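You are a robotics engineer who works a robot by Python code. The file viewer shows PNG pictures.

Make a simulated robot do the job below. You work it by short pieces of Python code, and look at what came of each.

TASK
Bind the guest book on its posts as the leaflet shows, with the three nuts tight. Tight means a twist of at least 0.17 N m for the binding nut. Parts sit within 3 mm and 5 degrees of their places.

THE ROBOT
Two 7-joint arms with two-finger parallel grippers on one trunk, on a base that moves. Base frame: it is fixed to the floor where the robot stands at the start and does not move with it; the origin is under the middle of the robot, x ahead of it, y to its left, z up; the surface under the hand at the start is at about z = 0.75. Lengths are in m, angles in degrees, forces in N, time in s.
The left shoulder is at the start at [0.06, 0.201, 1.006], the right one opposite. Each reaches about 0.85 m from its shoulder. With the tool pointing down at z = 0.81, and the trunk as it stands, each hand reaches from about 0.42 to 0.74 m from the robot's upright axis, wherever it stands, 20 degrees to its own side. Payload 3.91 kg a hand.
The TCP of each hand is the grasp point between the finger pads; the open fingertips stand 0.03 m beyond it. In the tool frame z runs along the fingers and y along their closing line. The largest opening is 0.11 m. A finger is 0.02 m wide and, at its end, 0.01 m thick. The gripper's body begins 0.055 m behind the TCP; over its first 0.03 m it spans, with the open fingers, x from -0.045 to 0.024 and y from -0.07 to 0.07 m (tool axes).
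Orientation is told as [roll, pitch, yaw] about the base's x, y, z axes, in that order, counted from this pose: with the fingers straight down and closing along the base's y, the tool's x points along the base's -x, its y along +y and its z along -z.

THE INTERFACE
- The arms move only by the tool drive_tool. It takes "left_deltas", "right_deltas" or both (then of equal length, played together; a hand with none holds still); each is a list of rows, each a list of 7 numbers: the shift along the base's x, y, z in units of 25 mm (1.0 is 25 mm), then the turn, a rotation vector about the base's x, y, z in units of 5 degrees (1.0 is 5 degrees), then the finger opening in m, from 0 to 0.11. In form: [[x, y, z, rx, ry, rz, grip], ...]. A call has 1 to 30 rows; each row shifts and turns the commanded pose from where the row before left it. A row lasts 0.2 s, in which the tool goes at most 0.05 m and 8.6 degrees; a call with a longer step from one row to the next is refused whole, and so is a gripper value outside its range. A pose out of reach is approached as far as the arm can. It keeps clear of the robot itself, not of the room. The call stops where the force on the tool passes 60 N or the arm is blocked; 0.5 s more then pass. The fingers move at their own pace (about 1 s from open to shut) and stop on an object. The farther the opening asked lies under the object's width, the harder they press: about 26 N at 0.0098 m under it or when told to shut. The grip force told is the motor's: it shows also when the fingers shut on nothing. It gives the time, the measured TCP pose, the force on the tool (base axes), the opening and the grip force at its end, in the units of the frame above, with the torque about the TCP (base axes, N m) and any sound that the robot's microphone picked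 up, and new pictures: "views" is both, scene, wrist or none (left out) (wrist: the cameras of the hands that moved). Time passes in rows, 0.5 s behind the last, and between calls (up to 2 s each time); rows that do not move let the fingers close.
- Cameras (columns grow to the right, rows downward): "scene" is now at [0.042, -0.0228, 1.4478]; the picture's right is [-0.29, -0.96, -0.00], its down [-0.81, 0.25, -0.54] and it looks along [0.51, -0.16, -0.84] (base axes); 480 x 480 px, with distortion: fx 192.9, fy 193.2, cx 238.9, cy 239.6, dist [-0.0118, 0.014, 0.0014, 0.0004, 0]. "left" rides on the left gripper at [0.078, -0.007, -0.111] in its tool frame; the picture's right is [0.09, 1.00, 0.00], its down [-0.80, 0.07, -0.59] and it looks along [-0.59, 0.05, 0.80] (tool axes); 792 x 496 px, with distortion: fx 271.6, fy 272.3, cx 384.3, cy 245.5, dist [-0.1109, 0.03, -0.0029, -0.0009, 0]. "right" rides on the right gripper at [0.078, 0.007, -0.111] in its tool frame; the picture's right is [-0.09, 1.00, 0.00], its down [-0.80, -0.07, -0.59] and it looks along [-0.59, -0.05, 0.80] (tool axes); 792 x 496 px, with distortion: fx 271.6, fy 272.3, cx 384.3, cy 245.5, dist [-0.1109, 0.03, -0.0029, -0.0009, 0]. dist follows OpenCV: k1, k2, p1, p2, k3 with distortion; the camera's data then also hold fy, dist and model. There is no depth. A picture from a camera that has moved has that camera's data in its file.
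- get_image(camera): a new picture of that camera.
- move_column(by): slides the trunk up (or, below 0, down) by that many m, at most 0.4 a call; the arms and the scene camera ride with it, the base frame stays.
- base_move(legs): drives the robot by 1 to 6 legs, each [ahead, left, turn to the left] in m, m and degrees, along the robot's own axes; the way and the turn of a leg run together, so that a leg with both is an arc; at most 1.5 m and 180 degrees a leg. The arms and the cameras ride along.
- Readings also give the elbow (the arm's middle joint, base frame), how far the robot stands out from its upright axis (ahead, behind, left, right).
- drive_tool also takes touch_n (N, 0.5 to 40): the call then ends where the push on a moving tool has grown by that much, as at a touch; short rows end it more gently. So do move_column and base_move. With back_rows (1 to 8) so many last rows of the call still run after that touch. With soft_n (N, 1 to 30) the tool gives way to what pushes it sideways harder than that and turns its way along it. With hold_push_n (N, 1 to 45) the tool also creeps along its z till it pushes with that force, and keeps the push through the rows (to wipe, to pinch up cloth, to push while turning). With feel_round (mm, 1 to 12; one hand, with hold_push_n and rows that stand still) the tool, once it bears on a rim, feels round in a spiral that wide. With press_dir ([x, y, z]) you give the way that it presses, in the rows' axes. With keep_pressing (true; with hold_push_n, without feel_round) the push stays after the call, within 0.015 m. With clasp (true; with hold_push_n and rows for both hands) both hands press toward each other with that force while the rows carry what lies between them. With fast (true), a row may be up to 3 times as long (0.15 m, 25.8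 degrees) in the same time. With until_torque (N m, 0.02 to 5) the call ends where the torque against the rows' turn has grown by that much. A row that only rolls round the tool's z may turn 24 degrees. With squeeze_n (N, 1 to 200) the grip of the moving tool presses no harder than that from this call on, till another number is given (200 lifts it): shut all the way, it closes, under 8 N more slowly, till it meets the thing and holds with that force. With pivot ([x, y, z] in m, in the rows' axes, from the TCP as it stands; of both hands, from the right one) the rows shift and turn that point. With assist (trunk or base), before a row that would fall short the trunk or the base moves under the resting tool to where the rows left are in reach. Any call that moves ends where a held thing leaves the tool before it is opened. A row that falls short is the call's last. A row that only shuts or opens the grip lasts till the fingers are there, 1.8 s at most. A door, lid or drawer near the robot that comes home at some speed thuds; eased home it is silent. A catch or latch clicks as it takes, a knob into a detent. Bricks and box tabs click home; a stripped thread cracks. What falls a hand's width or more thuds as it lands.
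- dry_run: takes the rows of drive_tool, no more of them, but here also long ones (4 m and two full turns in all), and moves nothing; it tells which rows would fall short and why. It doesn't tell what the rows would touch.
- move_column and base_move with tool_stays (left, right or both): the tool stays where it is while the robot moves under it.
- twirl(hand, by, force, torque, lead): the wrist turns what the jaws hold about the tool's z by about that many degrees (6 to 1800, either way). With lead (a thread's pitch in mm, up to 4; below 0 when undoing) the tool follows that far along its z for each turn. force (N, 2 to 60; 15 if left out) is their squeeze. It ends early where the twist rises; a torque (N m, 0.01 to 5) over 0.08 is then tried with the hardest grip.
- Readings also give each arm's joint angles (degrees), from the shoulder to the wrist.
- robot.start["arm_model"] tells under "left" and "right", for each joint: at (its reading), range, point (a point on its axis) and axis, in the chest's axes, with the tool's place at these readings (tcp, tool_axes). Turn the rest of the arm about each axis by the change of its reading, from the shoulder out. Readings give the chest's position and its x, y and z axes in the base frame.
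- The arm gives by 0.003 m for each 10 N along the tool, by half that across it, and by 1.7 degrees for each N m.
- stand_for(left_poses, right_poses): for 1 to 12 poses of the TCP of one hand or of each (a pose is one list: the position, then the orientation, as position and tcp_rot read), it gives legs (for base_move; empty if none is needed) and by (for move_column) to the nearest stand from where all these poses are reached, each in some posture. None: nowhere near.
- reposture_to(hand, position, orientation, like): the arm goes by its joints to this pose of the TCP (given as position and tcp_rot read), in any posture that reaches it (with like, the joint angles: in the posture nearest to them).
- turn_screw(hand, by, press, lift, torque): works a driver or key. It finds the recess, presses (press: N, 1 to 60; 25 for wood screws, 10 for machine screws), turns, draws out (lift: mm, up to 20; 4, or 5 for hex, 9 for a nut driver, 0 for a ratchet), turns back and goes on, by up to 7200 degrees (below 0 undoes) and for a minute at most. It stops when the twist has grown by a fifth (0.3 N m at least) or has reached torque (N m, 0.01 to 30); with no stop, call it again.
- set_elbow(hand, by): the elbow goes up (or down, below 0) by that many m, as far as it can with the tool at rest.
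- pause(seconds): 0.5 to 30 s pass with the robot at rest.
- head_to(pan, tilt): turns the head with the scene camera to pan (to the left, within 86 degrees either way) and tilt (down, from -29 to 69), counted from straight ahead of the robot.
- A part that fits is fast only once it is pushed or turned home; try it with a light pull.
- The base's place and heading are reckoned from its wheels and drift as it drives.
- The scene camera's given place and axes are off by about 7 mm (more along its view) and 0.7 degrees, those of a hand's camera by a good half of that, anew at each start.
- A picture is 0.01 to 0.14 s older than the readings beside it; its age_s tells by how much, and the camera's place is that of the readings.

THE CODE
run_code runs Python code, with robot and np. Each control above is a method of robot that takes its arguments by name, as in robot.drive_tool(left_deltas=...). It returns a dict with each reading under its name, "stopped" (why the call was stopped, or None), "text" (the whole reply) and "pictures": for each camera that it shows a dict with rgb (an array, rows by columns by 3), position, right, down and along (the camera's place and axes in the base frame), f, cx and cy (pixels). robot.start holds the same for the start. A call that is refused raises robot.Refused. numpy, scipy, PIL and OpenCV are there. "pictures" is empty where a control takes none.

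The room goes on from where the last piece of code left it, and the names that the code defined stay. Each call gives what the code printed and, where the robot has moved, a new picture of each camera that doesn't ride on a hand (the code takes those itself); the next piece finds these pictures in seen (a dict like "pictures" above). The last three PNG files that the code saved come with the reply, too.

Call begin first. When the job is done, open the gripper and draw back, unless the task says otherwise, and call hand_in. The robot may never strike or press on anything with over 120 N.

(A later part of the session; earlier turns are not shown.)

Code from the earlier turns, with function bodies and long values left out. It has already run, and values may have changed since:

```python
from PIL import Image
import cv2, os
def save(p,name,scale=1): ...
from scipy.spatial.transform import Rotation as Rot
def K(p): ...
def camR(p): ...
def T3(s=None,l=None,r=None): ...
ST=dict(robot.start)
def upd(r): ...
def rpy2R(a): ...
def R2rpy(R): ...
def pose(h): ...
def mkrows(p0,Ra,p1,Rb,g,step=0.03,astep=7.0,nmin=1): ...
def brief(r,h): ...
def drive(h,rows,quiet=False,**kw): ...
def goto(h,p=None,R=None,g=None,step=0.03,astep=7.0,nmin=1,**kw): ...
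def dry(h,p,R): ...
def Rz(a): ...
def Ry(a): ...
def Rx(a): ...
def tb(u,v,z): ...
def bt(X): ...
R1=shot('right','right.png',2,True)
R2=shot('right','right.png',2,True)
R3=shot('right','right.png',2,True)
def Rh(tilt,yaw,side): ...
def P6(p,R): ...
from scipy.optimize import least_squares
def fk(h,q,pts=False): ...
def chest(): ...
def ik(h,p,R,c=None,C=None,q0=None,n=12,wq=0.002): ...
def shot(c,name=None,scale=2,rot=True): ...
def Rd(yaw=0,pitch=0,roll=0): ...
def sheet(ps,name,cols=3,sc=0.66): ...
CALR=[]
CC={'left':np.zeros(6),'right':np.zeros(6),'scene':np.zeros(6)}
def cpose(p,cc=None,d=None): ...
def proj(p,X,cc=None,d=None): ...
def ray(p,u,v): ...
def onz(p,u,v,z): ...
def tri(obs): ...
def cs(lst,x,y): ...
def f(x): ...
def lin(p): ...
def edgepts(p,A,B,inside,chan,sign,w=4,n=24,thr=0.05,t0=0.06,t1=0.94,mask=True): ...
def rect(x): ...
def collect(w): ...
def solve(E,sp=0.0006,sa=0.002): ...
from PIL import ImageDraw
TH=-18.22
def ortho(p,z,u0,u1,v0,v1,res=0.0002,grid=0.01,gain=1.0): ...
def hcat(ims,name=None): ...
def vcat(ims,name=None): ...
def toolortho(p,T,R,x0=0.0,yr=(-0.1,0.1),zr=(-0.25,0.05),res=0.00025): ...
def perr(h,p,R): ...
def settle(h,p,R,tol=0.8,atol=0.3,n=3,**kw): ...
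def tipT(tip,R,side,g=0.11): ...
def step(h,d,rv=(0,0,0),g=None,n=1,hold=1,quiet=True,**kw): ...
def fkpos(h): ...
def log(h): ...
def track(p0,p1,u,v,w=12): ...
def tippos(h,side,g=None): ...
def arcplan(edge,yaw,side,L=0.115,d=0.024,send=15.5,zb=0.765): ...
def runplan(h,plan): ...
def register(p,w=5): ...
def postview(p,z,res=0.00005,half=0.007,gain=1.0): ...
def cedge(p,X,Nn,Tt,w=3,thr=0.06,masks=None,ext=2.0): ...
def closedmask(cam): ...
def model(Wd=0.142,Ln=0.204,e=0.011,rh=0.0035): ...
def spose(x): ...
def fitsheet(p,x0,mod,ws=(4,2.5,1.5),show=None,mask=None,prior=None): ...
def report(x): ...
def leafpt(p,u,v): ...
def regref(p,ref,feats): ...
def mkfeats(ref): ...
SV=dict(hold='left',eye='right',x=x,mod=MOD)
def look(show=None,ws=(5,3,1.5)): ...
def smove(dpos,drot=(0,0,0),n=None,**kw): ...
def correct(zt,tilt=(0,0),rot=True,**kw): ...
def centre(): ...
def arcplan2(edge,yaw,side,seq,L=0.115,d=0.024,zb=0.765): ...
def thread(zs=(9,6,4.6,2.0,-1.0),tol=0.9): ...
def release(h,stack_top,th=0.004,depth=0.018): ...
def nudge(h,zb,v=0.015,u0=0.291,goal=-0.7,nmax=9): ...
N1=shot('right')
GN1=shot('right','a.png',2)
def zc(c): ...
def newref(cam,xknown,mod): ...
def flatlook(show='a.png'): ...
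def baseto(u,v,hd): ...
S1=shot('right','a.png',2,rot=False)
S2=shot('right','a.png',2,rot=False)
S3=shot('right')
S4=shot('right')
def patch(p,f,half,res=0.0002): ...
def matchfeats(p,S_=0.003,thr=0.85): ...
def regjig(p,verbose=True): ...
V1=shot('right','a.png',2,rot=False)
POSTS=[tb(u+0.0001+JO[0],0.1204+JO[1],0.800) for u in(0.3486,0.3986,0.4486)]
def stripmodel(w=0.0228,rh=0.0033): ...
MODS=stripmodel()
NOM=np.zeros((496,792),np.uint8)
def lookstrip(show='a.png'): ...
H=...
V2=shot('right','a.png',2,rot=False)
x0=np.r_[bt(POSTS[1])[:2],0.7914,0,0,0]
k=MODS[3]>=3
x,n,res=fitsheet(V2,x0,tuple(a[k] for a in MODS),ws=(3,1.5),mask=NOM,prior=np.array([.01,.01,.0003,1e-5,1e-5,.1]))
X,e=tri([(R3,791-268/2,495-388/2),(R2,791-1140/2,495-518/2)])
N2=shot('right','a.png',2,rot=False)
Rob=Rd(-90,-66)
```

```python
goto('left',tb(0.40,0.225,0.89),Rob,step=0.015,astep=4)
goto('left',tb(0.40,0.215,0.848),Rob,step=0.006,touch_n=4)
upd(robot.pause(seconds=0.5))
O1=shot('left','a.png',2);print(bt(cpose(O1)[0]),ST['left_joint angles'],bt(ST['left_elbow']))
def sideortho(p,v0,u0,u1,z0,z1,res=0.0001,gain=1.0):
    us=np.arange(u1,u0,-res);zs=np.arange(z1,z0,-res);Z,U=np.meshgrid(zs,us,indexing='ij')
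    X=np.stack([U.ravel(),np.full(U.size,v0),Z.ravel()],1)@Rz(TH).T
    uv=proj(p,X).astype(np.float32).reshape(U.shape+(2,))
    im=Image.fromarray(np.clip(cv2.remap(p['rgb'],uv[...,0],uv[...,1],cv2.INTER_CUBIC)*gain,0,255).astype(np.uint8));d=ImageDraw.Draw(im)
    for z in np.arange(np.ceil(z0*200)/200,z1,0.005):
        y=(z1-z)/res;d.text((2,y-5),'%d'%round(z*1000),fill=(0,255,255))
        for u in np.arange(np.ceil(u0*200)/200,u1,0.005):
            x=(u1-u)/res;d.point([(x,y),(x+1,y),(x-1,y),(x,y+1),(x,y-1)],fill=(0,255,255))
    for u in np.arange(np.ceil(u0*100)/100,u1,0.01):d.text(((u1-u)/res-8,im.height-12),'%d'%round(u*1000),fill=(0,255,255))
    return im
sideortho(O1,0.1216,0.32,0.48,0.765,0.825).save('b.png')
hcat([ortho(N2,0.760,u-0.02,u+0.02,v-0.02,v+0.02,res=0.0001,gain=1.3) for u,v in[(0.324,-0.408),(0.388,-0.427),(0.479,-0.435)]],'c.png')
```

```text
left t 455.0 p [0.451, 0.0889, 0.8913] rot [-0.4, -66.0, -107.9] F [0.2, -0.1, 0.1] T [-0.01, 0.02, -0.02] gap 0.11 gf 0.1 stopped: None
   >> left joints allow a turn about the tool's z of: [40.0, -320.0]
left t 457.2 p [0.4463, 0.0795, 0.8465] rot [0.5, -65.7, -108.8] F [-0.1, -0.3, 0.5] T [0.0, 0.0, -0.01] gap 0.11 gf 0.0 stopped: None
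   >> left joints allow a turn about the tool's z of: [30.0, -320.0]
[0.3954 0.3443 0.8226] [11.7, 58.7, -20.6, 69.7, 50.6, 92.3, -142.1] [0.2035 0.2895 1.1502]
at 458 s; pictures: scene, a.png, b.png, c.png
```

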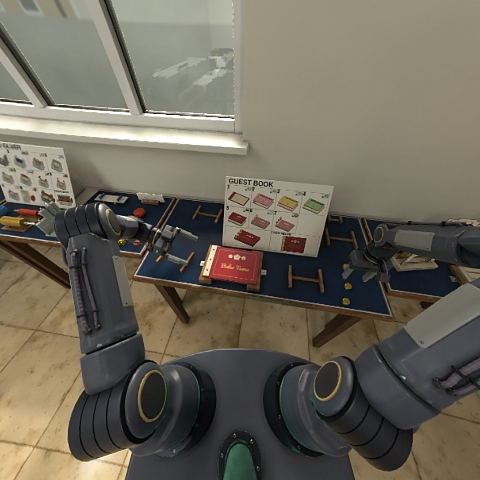

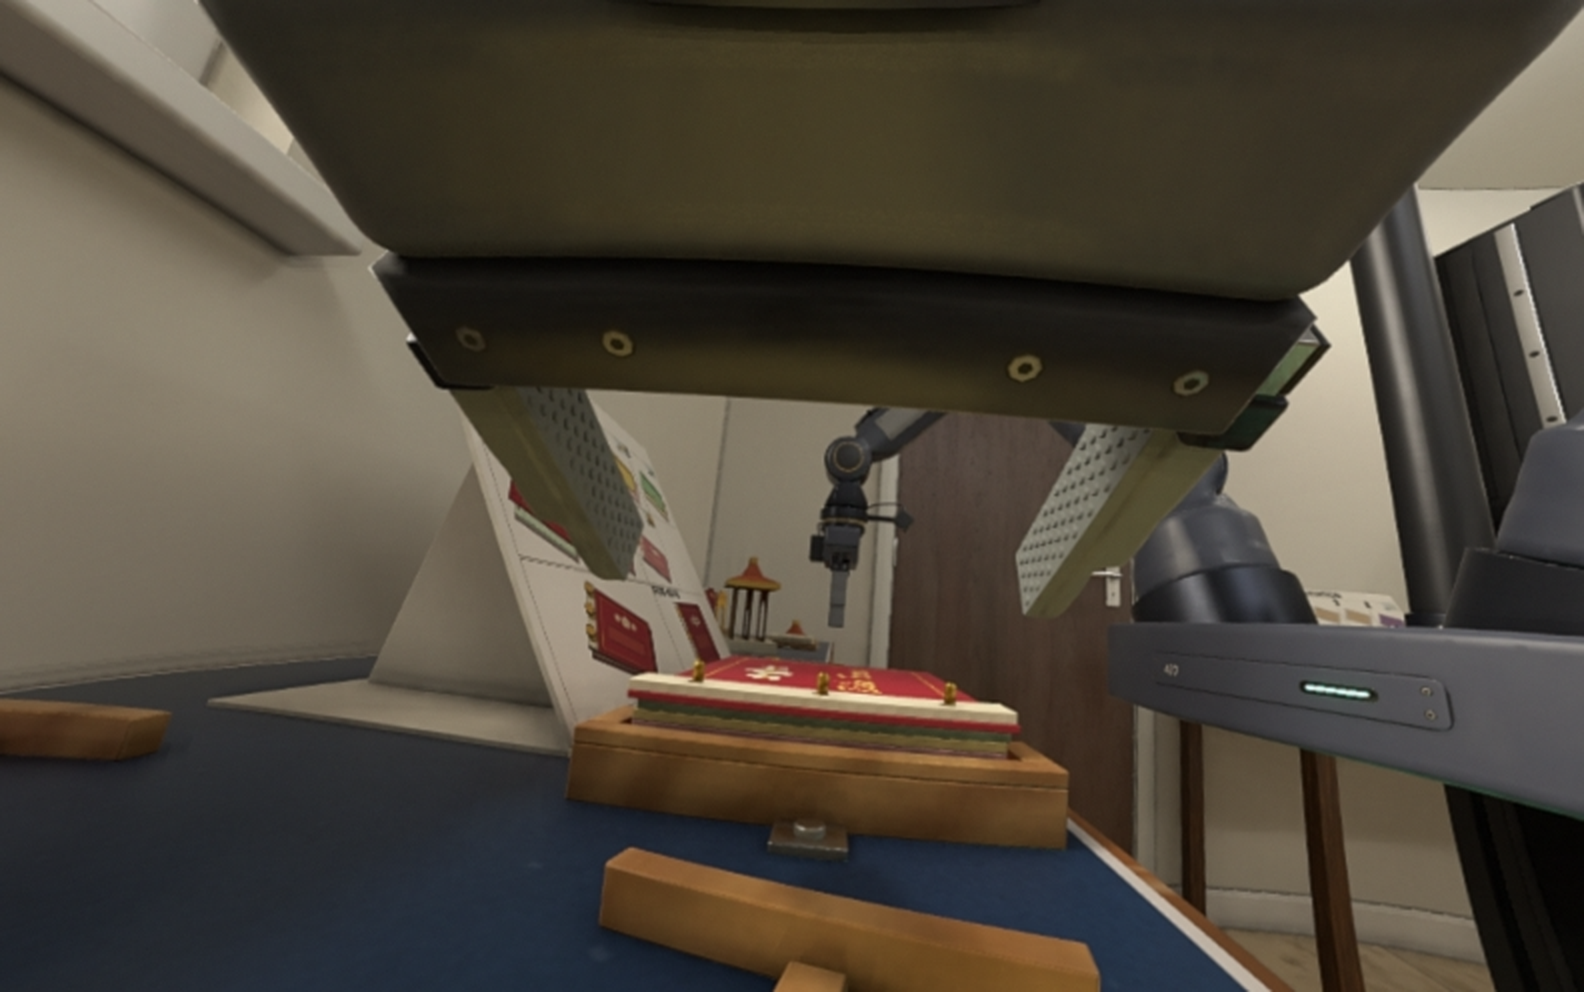

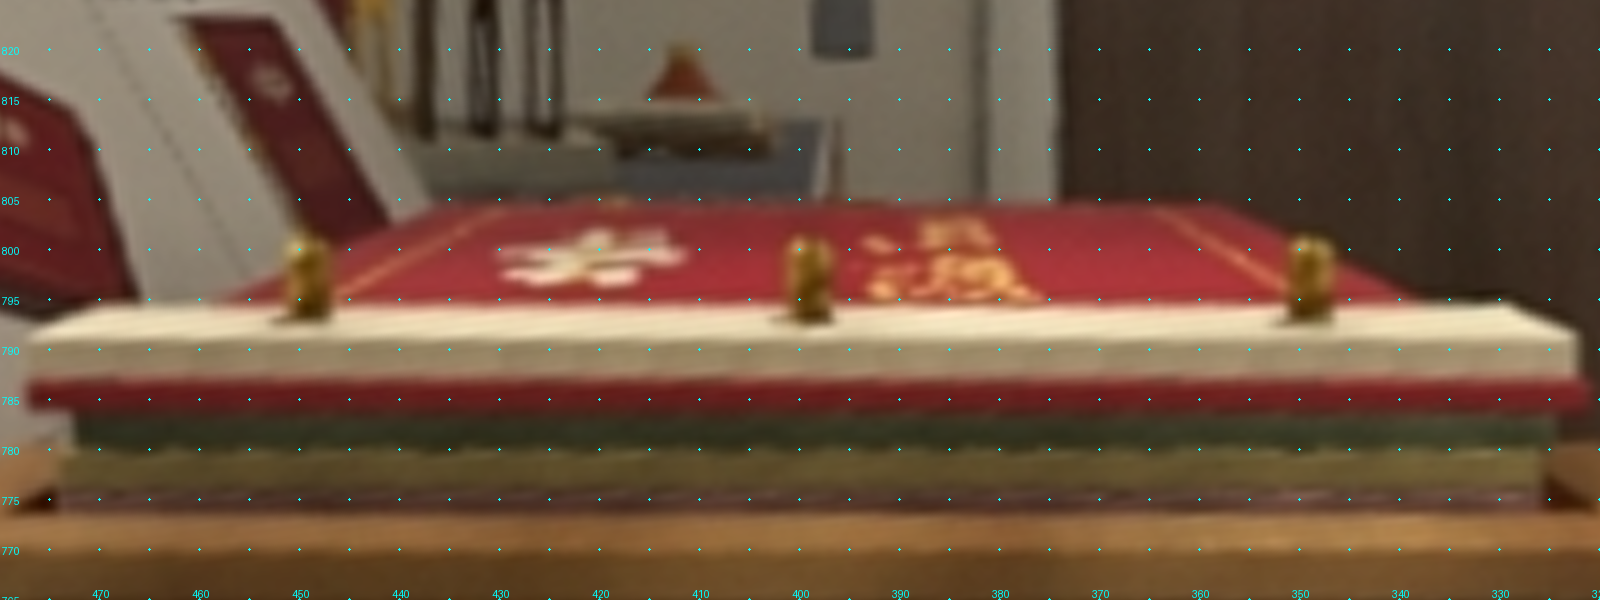

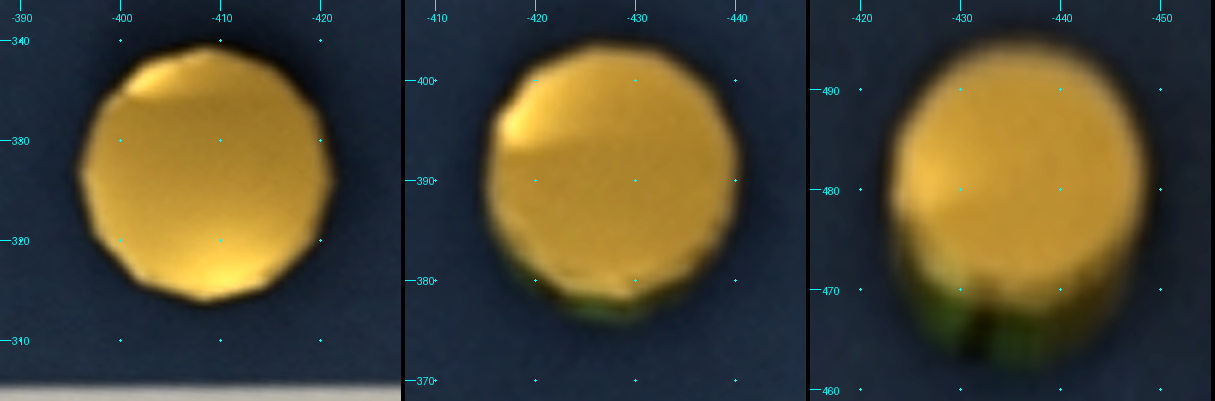

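```python
def nutmodel(af=0.0249):
    X=[];N=[];T=[]
    for k in range(12):
        th=np.radians(30*k);n=np.array([np.cos(th),np.sin(th),0]);t=np.array([-n[1],n[0],0])
        for s in(-0.002,0,0.002):X.append(n*af/2+t*s);N.append(n);T.append(t)
    return np.array(X),np.array(N),np.array(T)
NM=nutmodel()
def fitnut(p,c0,z,a0=None,show=None,arc=None):
    """top outline of a nut; a = direction of a flat's normal (deg, table axes)"""
    best=None;oc=bt(cpose(p)[0]);dv=np.array(c0[:2])-oc[:2];steep=np.linalg.norm(dv)/(oc[2]-z)<0.12;dv/=np.linalg.norm(dv)
    for a in([a0] if a0 is not None else (-10,0,10)):
        x=np.array([c0[0],c0[1],a,0.])
        for w in(4,2,1.5):
            def pts(x):R=Rz(TH+x[2]);return tb(x[0],x[1],z)+(NM[0]+NM[1]*x[3])@R.T,R
            W,R=pts(x);nn=(NM[1]@Rz(x[2]).T)[:,:2]@dv;keep=np.ones(len(W),bool) if steep else (nn>-0.3 if arc is None else nn>arc)
            E=[e for e in cedge(p,W,NM[1]@R.T,NM[2]@R.T,w,thr=0.03) if keep[e[0]]]
            I=np.array([e[0] for e in E]);U=np.array([e[1] for e in E]);Nn=np.array([e[2] for e in E])
            f=lambda x:np.r_[((proj(p,pts(x)[0][I])-U)*Nn).sum(1)/0.2,x[3]/0.0002]
            o=least_squares(f,x,loss='cauchy',x_scale=[.001,.001,3,.001]);x=o.x
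        if best is None or o.cost/len(I)<best[0]:best=(o.cost/len(I),x,U,len(I))
    x=best[1].copy();x[2]=(x[2]+15)%30-15
    return x,best[0],best[3]
for c in[(0.3266,-0.4087),(0.391,-0.4277),(0.4812,-0.4358)]:print(fitnut(N2,c,0.760))
def overnut(c,yaw,ztip):
    goto('right',tb(c[0],c[1],ztip+0.0295),Rd(yaw),g=0.04,step=0.01,quiet=True)
    p=shot('right');x,cost,n=fitnut(p,c,0.760);T,R=pose('right');print('nut',x,cost,n,'tcp',bt(T),'fk',bt(fkpos('right')));return p,x
p,x=overnut((0.391,-0.4277),-4,0.772)
ortho(p,0.760,x[0]-0.025,x[0]+0.025,x[1]-0.03,x[1]+0.03,res=0.0001,gain=1.3).save('a.png')
```

```text
(array([ 0.3267, -0.4084, 12.2188, -0.0006]), np.float64(0.3011808449581071), 36)
(array([ 0.3909, -0.4277, -6.3944, -0.0006]), np.float64(0.12705948935931963), 21)
(array([ 0.4817, -0.4359, -8.6578, -0.0007]), np.float64(0.18671524678296358), 21)
Traceback (most recent call last):
  File "code74", line 28, in <module>
    p,x=overnut((0.391,-0.4277),-4,0.772)
        ~~~~~~~^^^^^^^^^^^^^^^^^^^^^^^^^^
  File "code74", line 27, in overnut
    p=shot('right');x,cost,n=fitnut(p,c,0.760);T,R=pose('right');print('nut',x,cost,n,'tcp',bt(T),'fk',bt(fkpos('right')));return p,x
                             ~~~~~~^^^^^^^^^^^
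  File "code74", line 20, in fitnut
    o=least_squares(f,x,loss='cauchy',x_scale=[.001,.001,3,.001]);x=o.x
  File "code74", line 19, in <lambda>
    f=lambda x:np.r_[((proj(p,pts(x)[0][I])-U)*Nn).sum(1)/0.2,x[3]/0.0002]
                              ~~~~~~~~~^^^
IndexError: arrays used as indices must be of integer (or boolean) type
at 459 s; pictures: scene
```

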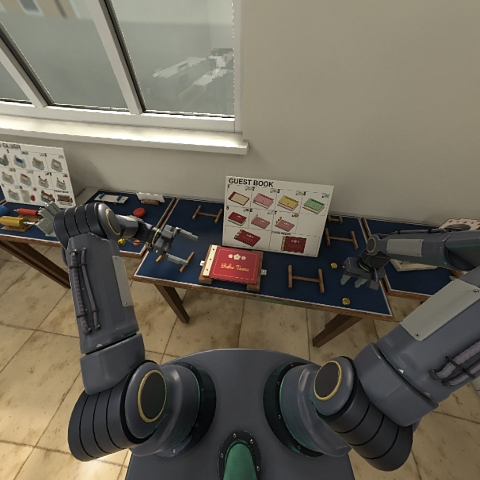

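```python
p=shot('right','a.png',2,rot=False);print(bt(pose('right')[0]),ST['right_tcp_rot'],ST['right_ft_force'],p['age_s'])
ortho(p,0.760,0.365,0.415,-0.455,-0.40,res=0.0001,gain=1.3).save('b.png')
```

```text
[ 0.3914 -0.4258  0.8014] [0.1, -0.2, -22.3] [-0.3, 0.0, 0.7] 0.046
at 459 s; pictures: a.png, b.png
```

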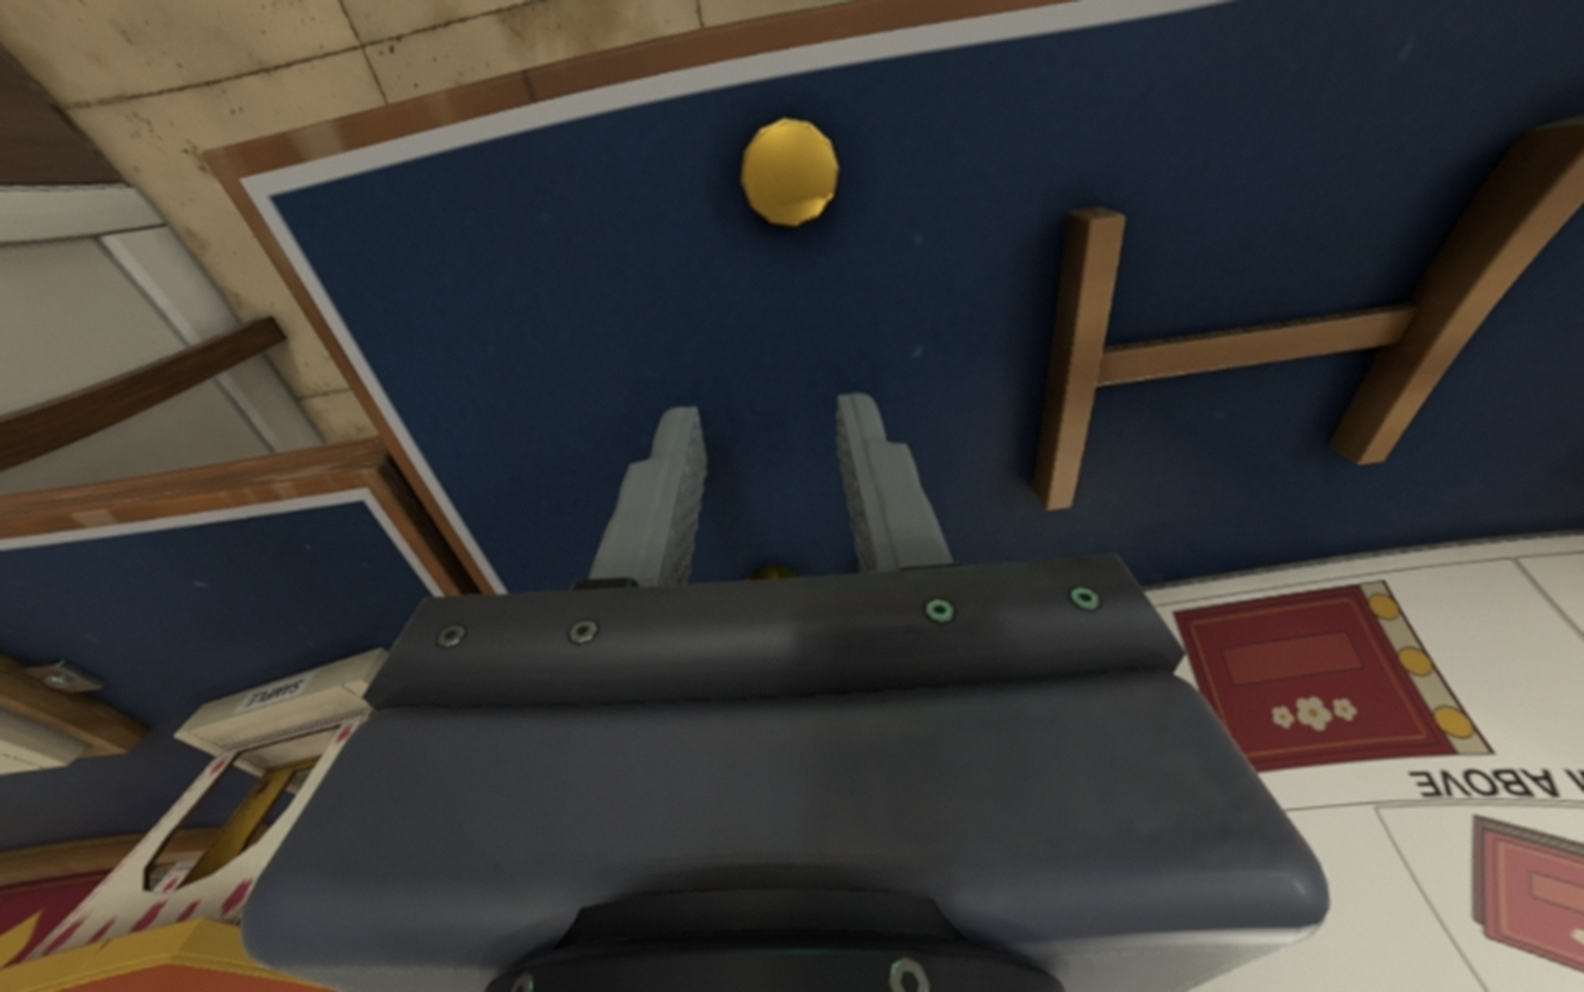

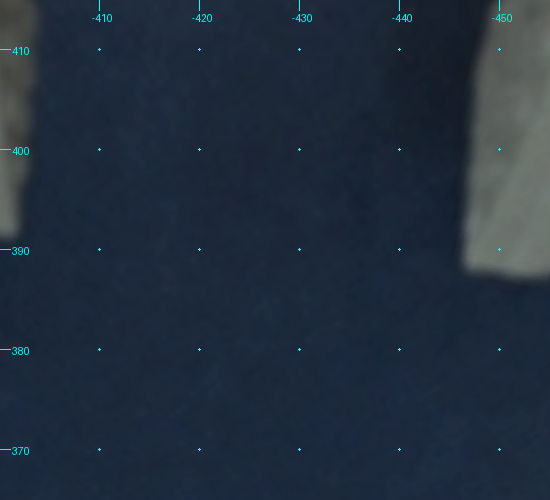

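```python
r=upd(robot.pause(seconds=0.5));print(r['text'])
p=shot('right');s=shot('scene');l=shot('left')
a=Image.fromarray(p['rgb']).crop((280,30,500,310)).resize((660,840),Image.LANCZOS)
b=Image.fromarray(s['rgb']).crop((300,235,400,325)).resize((900,810),Image.LANCZOS)
hcat([a,b],'a.png')
Image.fromarray(l['rgb']).rotate(180).crop((340,240,500,360)).resize((960,720),Image.LANCZOS).save('b.png')
```

```text
clock: 459.6
left_position: [0.4462, 0.0796, 0.8465]
left_tcp_rot: [0.5, -65.7, -108.8]
left_ft_force: [0.7, -0.4, 0.9]
left_mean force: [-0.16, -0.11, 0.1]
left_torque: [0.03, 0.0, 0.01]
left_finger_gap: 0.11
left_grip_force: 0.0
left_joint angles: [11.7, 58.6, -20.6, 69.7, 50.6, 92.4, -142.0]
left_elbow: [0.2838, 0.2114, 1.1502]
right_position: [0.2387, -0.5268, 0.8013]
right_tcp_rot: [0.1, -0.2, -22.3]
right_ft_force: [0.2, 0.8, 0.5]
right_mean force: [-0.3, -0.04, 0.41]
right_torque: [-0.03, 0.01, 0.0]
right_finger_gap: 0.0401
right_grip_force: 0.0
right_joint angles: [34.4, 30.9, 5.0, 102.2, -31.0, 40.5, 5.9]
right_elbow: [0.0403, -0.4689, 1.2459]
trunk travel left (down, up): [-0.449, 0.141]
robot x, y, heading: [-0.102, -0.0471, -8.7]
stands out: [0.611, 0.287, 0.451, 0.48]
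chest position: [-0.1001, -0.05, 1.005]
chest axes: [[0.9886, -0.1507, -0.0023], [0.1507, 0.9886, 0.0003], [0.0022, -0.0006, 1.0]]
head pan, tilt: [0.0, 50.0]
at 460 s; pictures: scene, a.png, b.png
```

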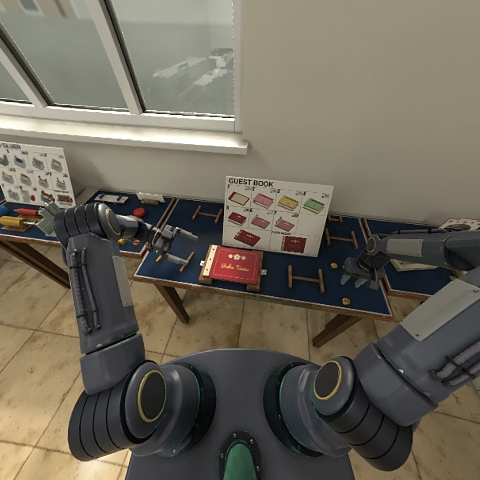

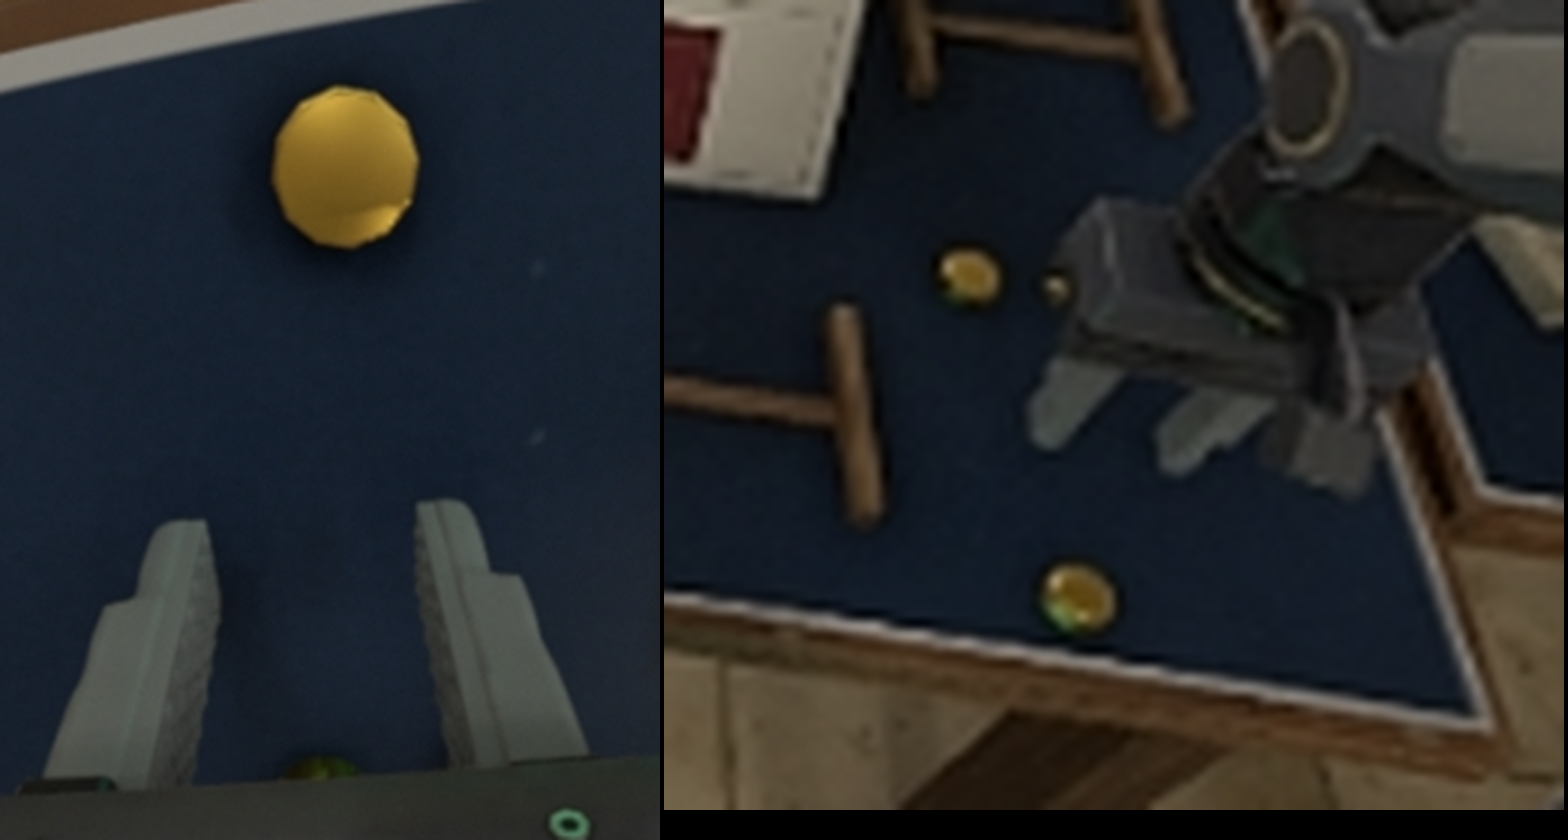

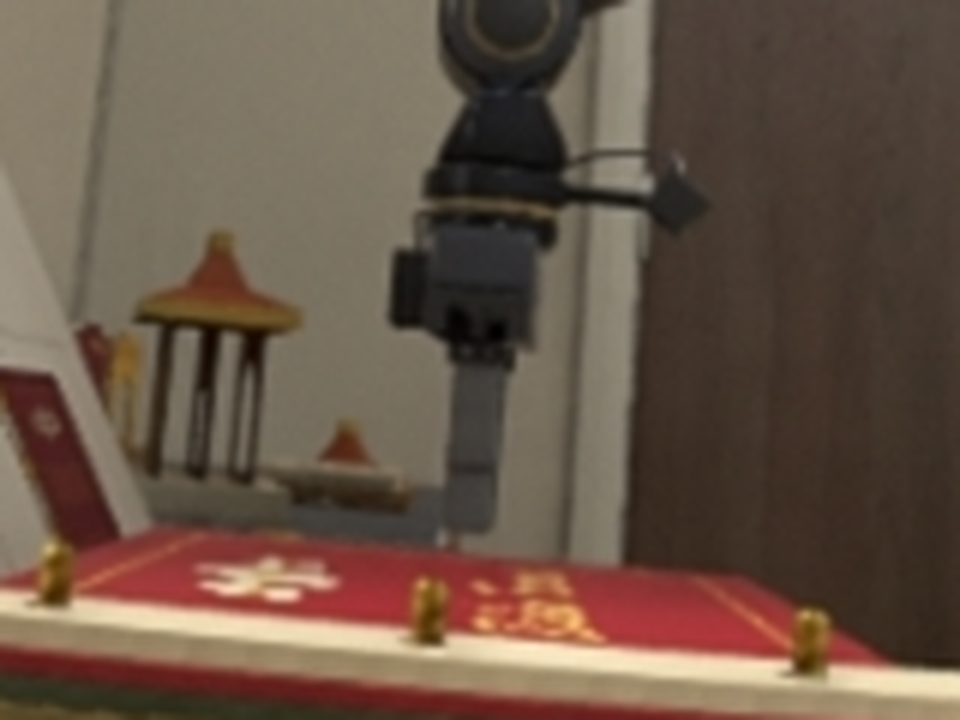

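```python
step('right',(0,0,60),n=6,quiet=False)
goto('right',tb(0.45,-0.44,0.86),Rd(0),g=0.08,step=0.012)
upd(robot.pause(seconds=1.0))
N3=shot('right','a.png',2,rot=False)
ortho(N3,0.760,0.29,0.56,-0.58,-0.34,res=0.0003,gain=1.3).save('b.png')
```

```text
right t 461.4 p [0.2368, -0.5277, 0.8614] rot [0.1, -0.2, -22.2] F [-0.9, 0.0, -0.2] T [0.01, 0.01, 0.0] gap 0.0401 gf 0.0 stopped: None
   >> right joints allow a turn about the tool's z of: [240.0, -190.0]
right t 463.0 p [0.2904, -0.5589, 0.8598] rot [-0.3, 0.3, -18.4] F [-0.1, 0.5, -0.3] T [-0.04, 0.03, 0.01] gap 0.0799 gf 0.1 stopped: None
   >> right joints allow a turn about the tool's z of: [230.0, -190.0]
at 464 s; pictures: scene, a.png, b.png
```

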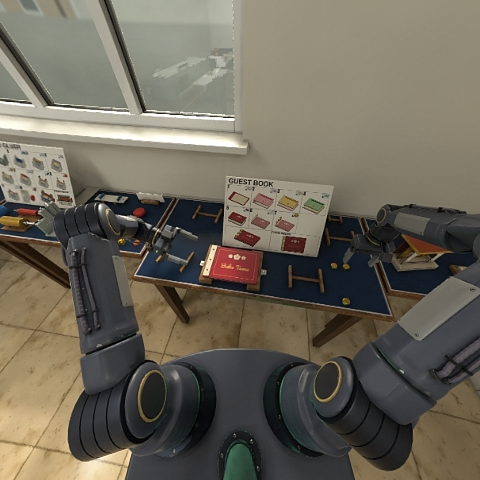

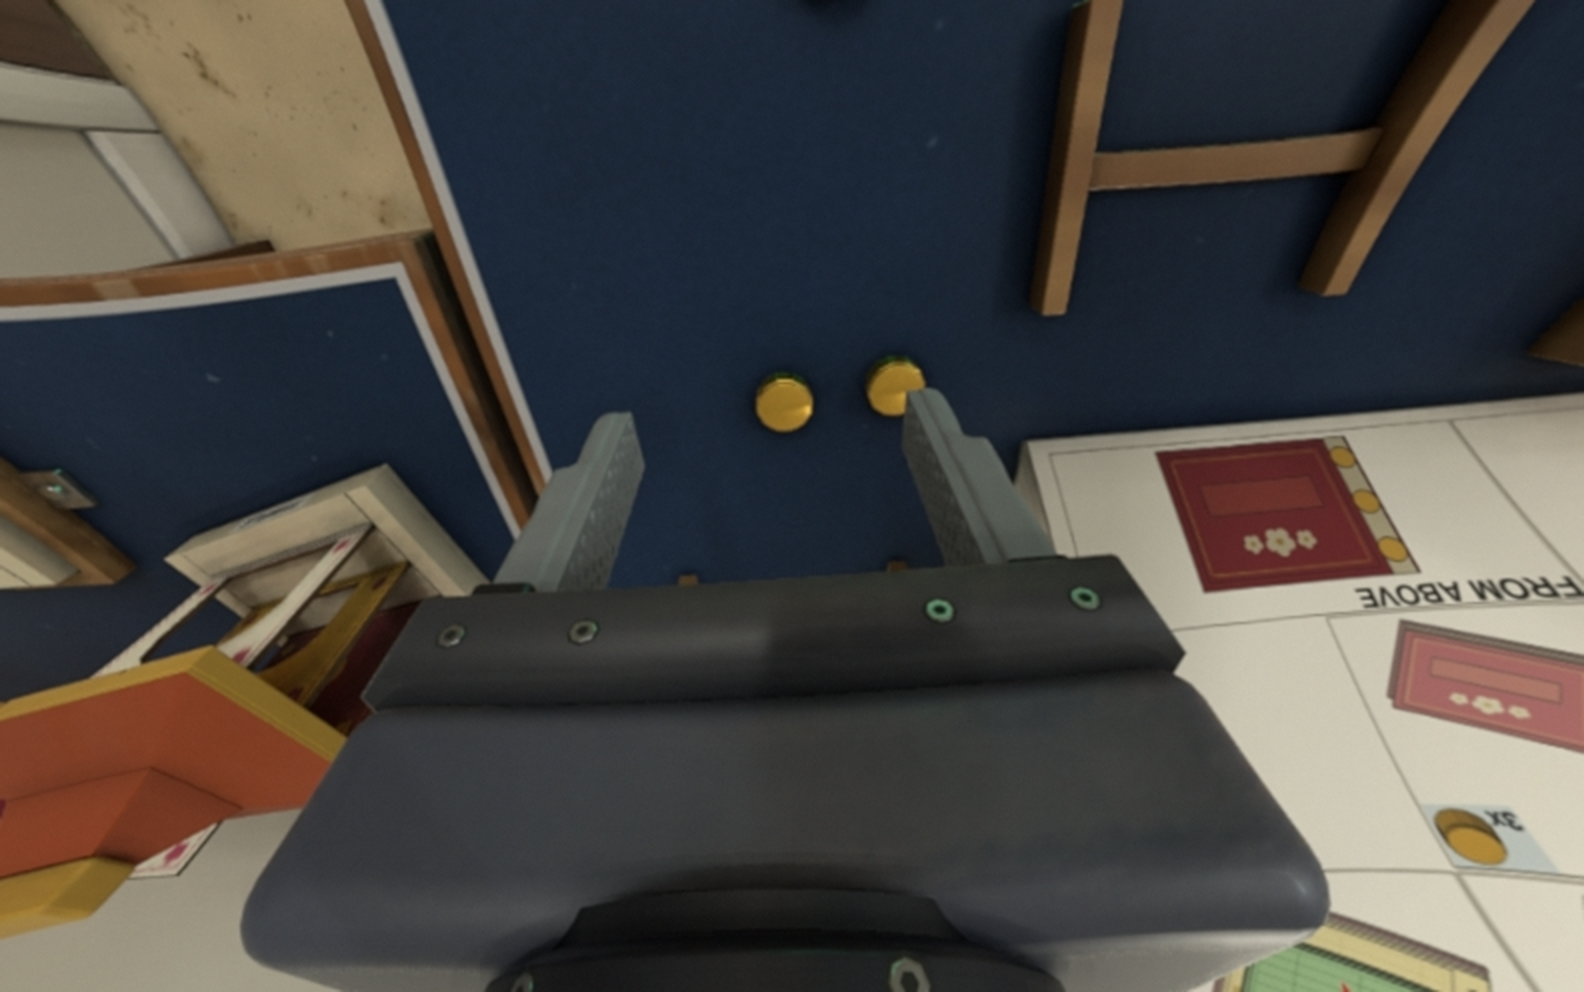

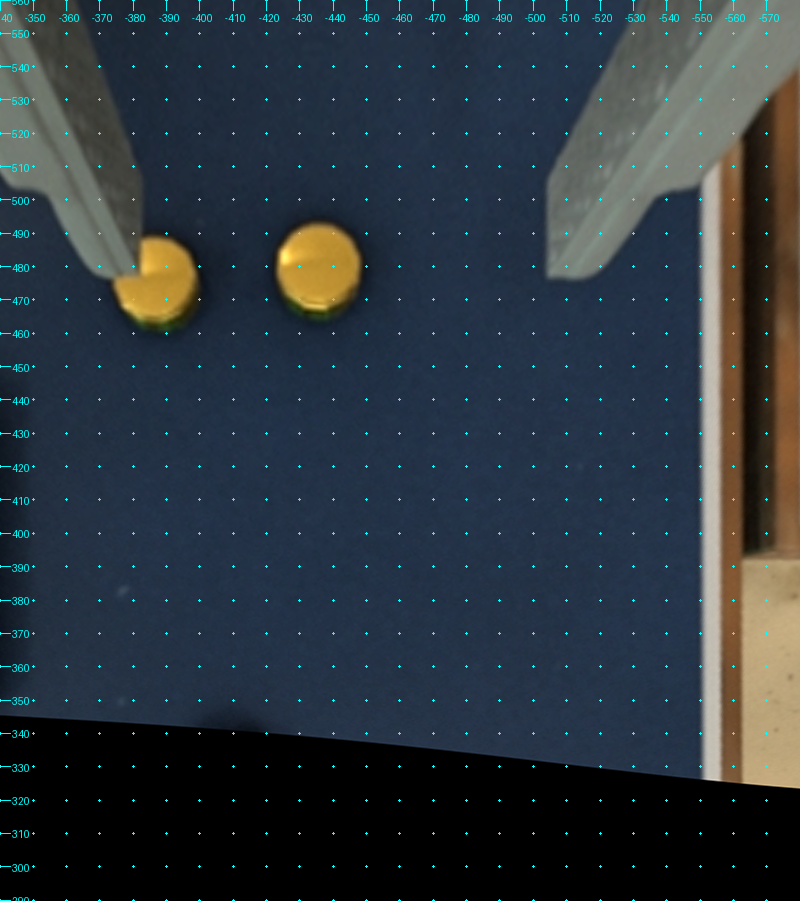

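```python
NM=nutmodel(0.0240)
goto('right',tb(0.345,-0.408,0.85),Rd(12),g=0.04,step=0.015,quiet=True)
p,x=overnut((0.3267,-0.4084),12,0.772)
ortho(p,0.760,x[0]-0.025,x[0]+0.025,x[1]-0.03,x[1]+0.03,res=0.0001,gain=1.3).save('a.png');print(ST['right_joint angles'])
```

```text
nut [ 0.3258 -0.4084 14.2292 -0.0002] 0.22801002724818023 21 tcp [ 0.3281 -0.4089  0.8035] fk [ 0.3277 -0.4079  0.8039]
[37.2, 24.3, 6.4, 115.9, -36.3, 34.7, -4.8]
at 468 s; pictures: scene, a.png
```

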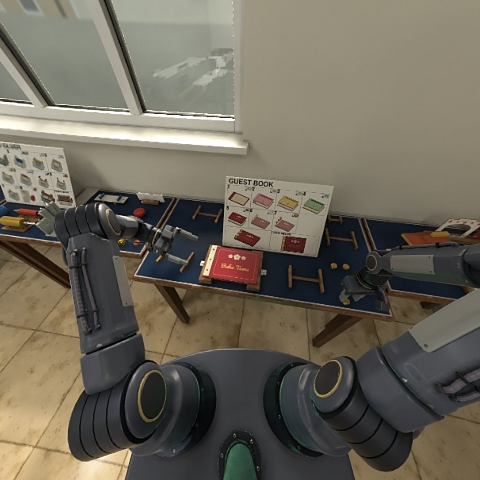

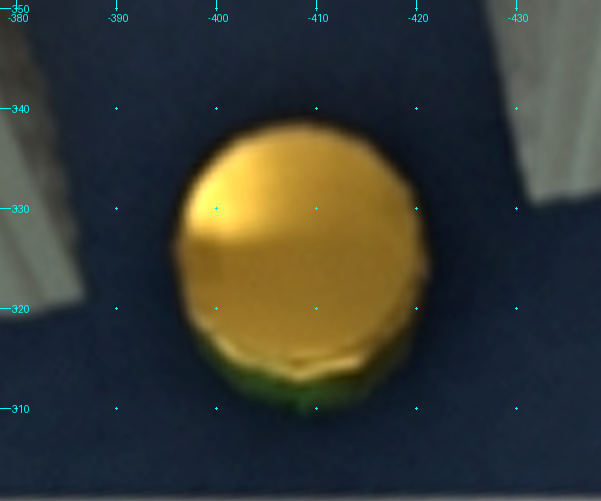

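```python
pics=CALR+[R1,R2,R3,N1,N2,N3,GN1,S1,S2,S3,S4,V1,V2]
pics=[q for q in pics if 'tcp' in q]
tC=np.mean([q['tcp'][1].T@(q['position']-q['tcp'][0]) for q in pics],0)
RC=Rot.from_matrix(np.array([q['tcp'][1].T@camR(q) for q in pics])).mean().as_matrix()
tCc=tC+RC@CC['right'][:3];RCc=RC@Rot.from_rotvec(CC['right'][3:]).as_matrix();print(tC,tCc)
def toolfromcam(p):
    o,R=cpose(p);Rt=R@RCc.T;return o-Rt@tCc,Rt
def nutintool(p,x,z=0.760):
    T,Rt=toolfromcam(p);return Rt.T@(tb(x[0],x[1],z)-T)
def finger_check(p,g):
    T,Rt=toolfromcam(p);im=Image.fromarray(p['rgb']).crop((320,160,450,260)).resize((1040,800),Image.LANCZOS);d=ImageDraw.Draw(im)
    for sx in(-1,1):
        for sy in(-1,1):
            u=proj(p,T+Rt@np.array([sx*0.010,sy*g/2,0.030]))[0];a=((u[0]+.5-320)*8,(u[1]+.5-160)*8);d.ellipse([a[0]-3,a[1]-3,a[0]+3,a[1]+3],fill=(255,0,0))
    return im
def gripnut(c,yaw,g=0.036):
    T,Rt=pose('right')
    goto('right',tb(c[0],c[1],0.7525+0.0295+0.003),Rd(yaw),g=g,step=0.004,touch_n=4,quiet=True)
    for i in range(4):
        p=shot('right');x,cost,n=fitnut(p,c,0.760,a0=yaw);e=nutintool(p,x);T,Rt=toolfromcam(p);print('nut',x,round(cost,2),n,'in tool',(e*1000).round(2),'z',round(T[2],4),round(pose('right')[0][2],4))
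        dz=(0.7822-(T[2]+pose('right')[0][2])/2)*1000
        if abs(e[0])<0.0006 and abs(e[1])<0.0012 and abs(dz)<0.9:break
        d=bt(Rt@np.array([e[0],e[1],0]))*1000;d[2]=dz;step('right',d*0.9)
    step('right',(0,0,0),g=0.029,hold=2)
    step('right',(0,0,0),g=0.0,hold=5,quiet=False)
    p=shot('right');x,cost,n=fitnut(p,x[:2],0.760,a0=yaw,arc=0.3);e=nutintool(p,x);print('held',x,round(cost,2),n,'in tool',(e*1000).round(2))
    return p,e
PN,EN=gripnut((0.3262,-0.4084),13)
finger_check(PN,ST['right_finger_gap']).save('a.png')
```

```text
[ 0.0776  0.0076 -0.1111] [ 0.0812  0.0071 -0.1146]
nut [ 0.3256 -0.408  12.2216 -0.0005] 0.32 21 in tool [ 0.03 -0.66 22.94] z 0.7829 0.7842
nut [ 0.3253 -0.4077 11.3333 -0.0004] 0.19 20 in tool [ 0.21  0.51 21.77] z 0.7818 0.7827
right t 472.8 p [0.1832, -0.4901, 0.783] rot [0.1, 0.0, -5.2] F [0.5, 1.0, 2.4] T [-0.01, -0.03, -0.02] gap 0.0223 gf 25.7 stopped: None
   >> right joints allow a turn about the tool's z of: [270.0, -190.0]
held [  0.3269  -0.4088 -10.3404  -0.0008] 0.38 15 in tool [-0.26  0.34 23.13]
at 473 s; pictures: scene, a.png
```

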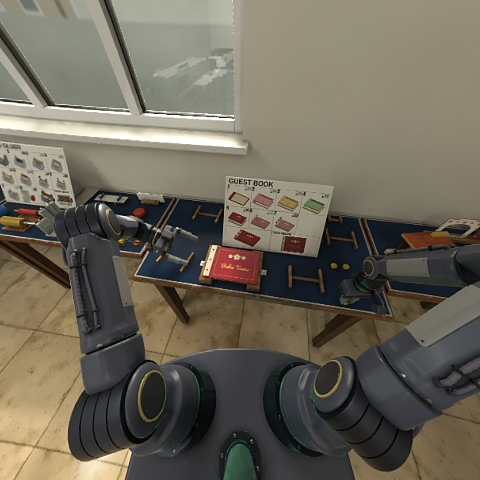

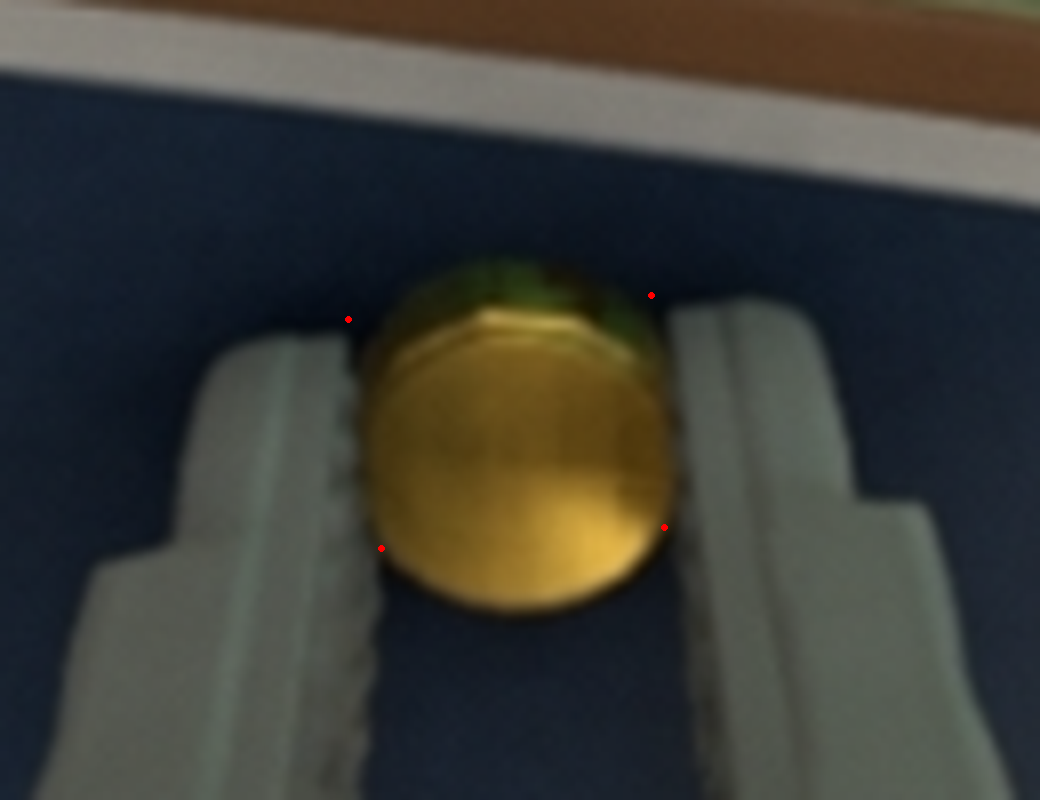

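```python
step('right',(0,0,20),n=3)
goto('right',tb(0.35,-0.38,0.87),Rd(0),step=0.02,quiet=True)
goto('right',POSTS[1]*[1,1,0]+[0,0,0.87],Rd(0),step=0.025,quiet=True)
goto('right',POSTS[1]*[1,1,0]+[0,0,0.8395],Rd(0),step=0.006)
NIT=np.array([0.0,0.0004,0.0325])
def looknut(k,name='a.png',half=0.03):
    p=shot('right');regjig(p,False);T,Rt=toolfromcam(p);b=bt(T+Rt@NIT)-bt(POSTS[k])
    print('nut bottom - post mm',(b*1000).round(2),'tilt',np.degrees(bt(Rt[:,2])[:2]).round(2),'tcp read',((bt(pose('right')[0])-bt(POSTS[k]))*1000).round(1),'F',ST['right_ft_force'])
    l=shot('left');u=bt(POSTS[k])[0]
    hcat([sideortho(l,0.1216,u-half,u+half,0.780,0.830,res=0.00006,gain=1.2),Image.fromarray(p['rgb']).crop((330,110,440,260)).resize((611,833),Image.LANCZOS)],name)
    return b*1000,p,l
b,p,l=looknut(1);print(ST['right_joint angles'],bt(ST['right_elbow']))
```

```text
right t 482.5 p [0.4162, -0.0095, 0.8355] rot [0.2, -0.1, -18.4] F [0.1, -0.2, -0.4] T [-0.01, -0.02, -0.01] gap 0.0223 gf 26.0 stopped: None
   >> right joints allow a turn about the tool's z of: [150.0, -250.0]
nut bottom - post mm [-0.74 -1.57  3.06] tilt [0.22 0.22] tcp read [-1.8 -0.5 35.5] F [0.1, -0.2, -0.4]
[-27.3, 67.0, 14.8, 66.0, -33.8, 64.1, 63.7] [ 0.2717 -0.1328  1.1781]
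at 483 s; pictures: scene, a.png
```

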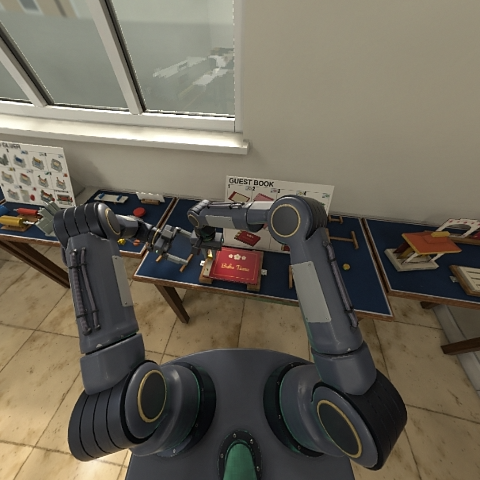

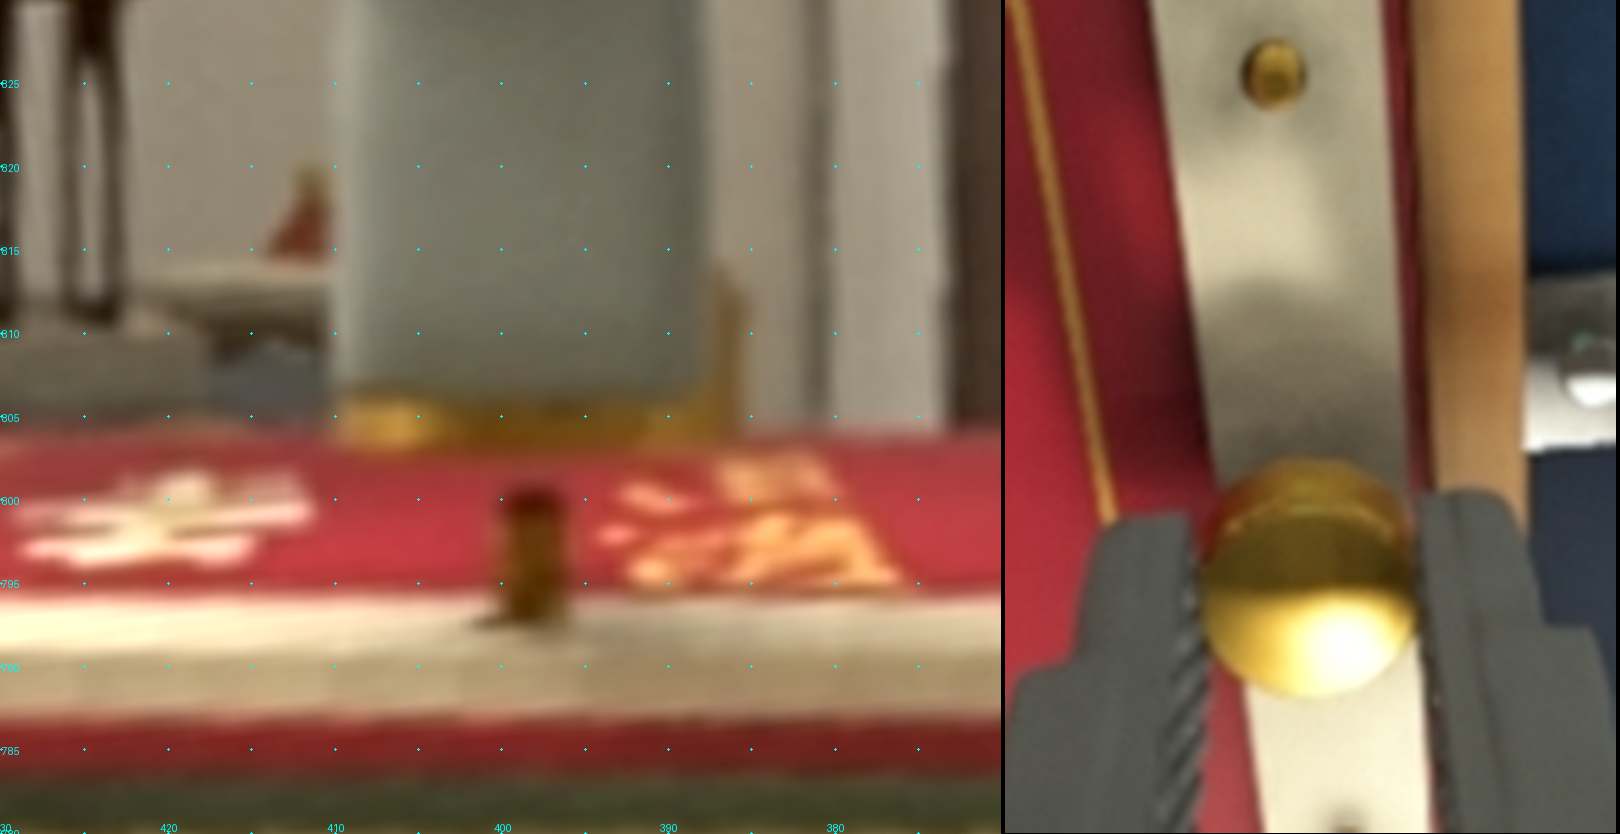

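```python
def centrenut(k,zt=2.2,tol=0.55,n=6):
    b,p,l=looknut(k)
    for i in range(n):
        if np.hypot(b[0],b[1])<tol and b[2]<zt+1.2:break
        d=-b*[0.9,0.9,0]+[0,0,zt-b[2]];step('right',d,hold=2);b,p,l=looknut(k)
    return b
b=centrenut(1)
r=step('right',(0,0,-9),n=12,hold=0,touch_n=3,quiet=False)
b,p,l=looknut(1)
```

```text
nut bottom - post mm [-0.73 -1.57  3.05] tilt [0.23 0.22] tcp read [-1.8 -0.5 35.5] F [0.1, -0.2, -0.4]
nut bottom - post mm [-0.28  0.73  2.58] tilt [0.15 0.28] tcp read [-0.2  1.3 35.6] F [0.5, 0.1, -0.7]
nut bottom - post mm [-0.12  0.58  2.39] tilt [0.14 0.27] tcp read [-0.   1.1 35.5] F [0.5, 0.2, 0.3]
nut bottom - post mm [ 0.03 -0.67  2.44] tilt [0.17 0.28] tcp read [-1.1 -1.1 36.2] F [0.1, -0.6, -1.1]
nut bottom - post mm [-0.2   0.33  1.56] tilt [0.22 0.3 ] tcp read [-1.2  1.5 34.5] F [-0.1, 1.0, -0.8]
right t 488.3 p [0.4175, -0.0086, 0.8284] rot [0.1, -0.1, -18.0] F [-1.1, -1.7, -0.5] T [0.03, -0.05, 0.01] gap 0.0223 gf 26.1 stopped: None
   >> right joints allow a turn about the tool's z of: [150.0, -250.0]
nut bottom - post mm [-0.28 -0.23 -5.1 ] tilt [0.11 0.12] tcp read [-0.8  0.8 28.4] F [-1.1, -1.7, -0.5]
at 488 s; pictures: scene, a.png
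```

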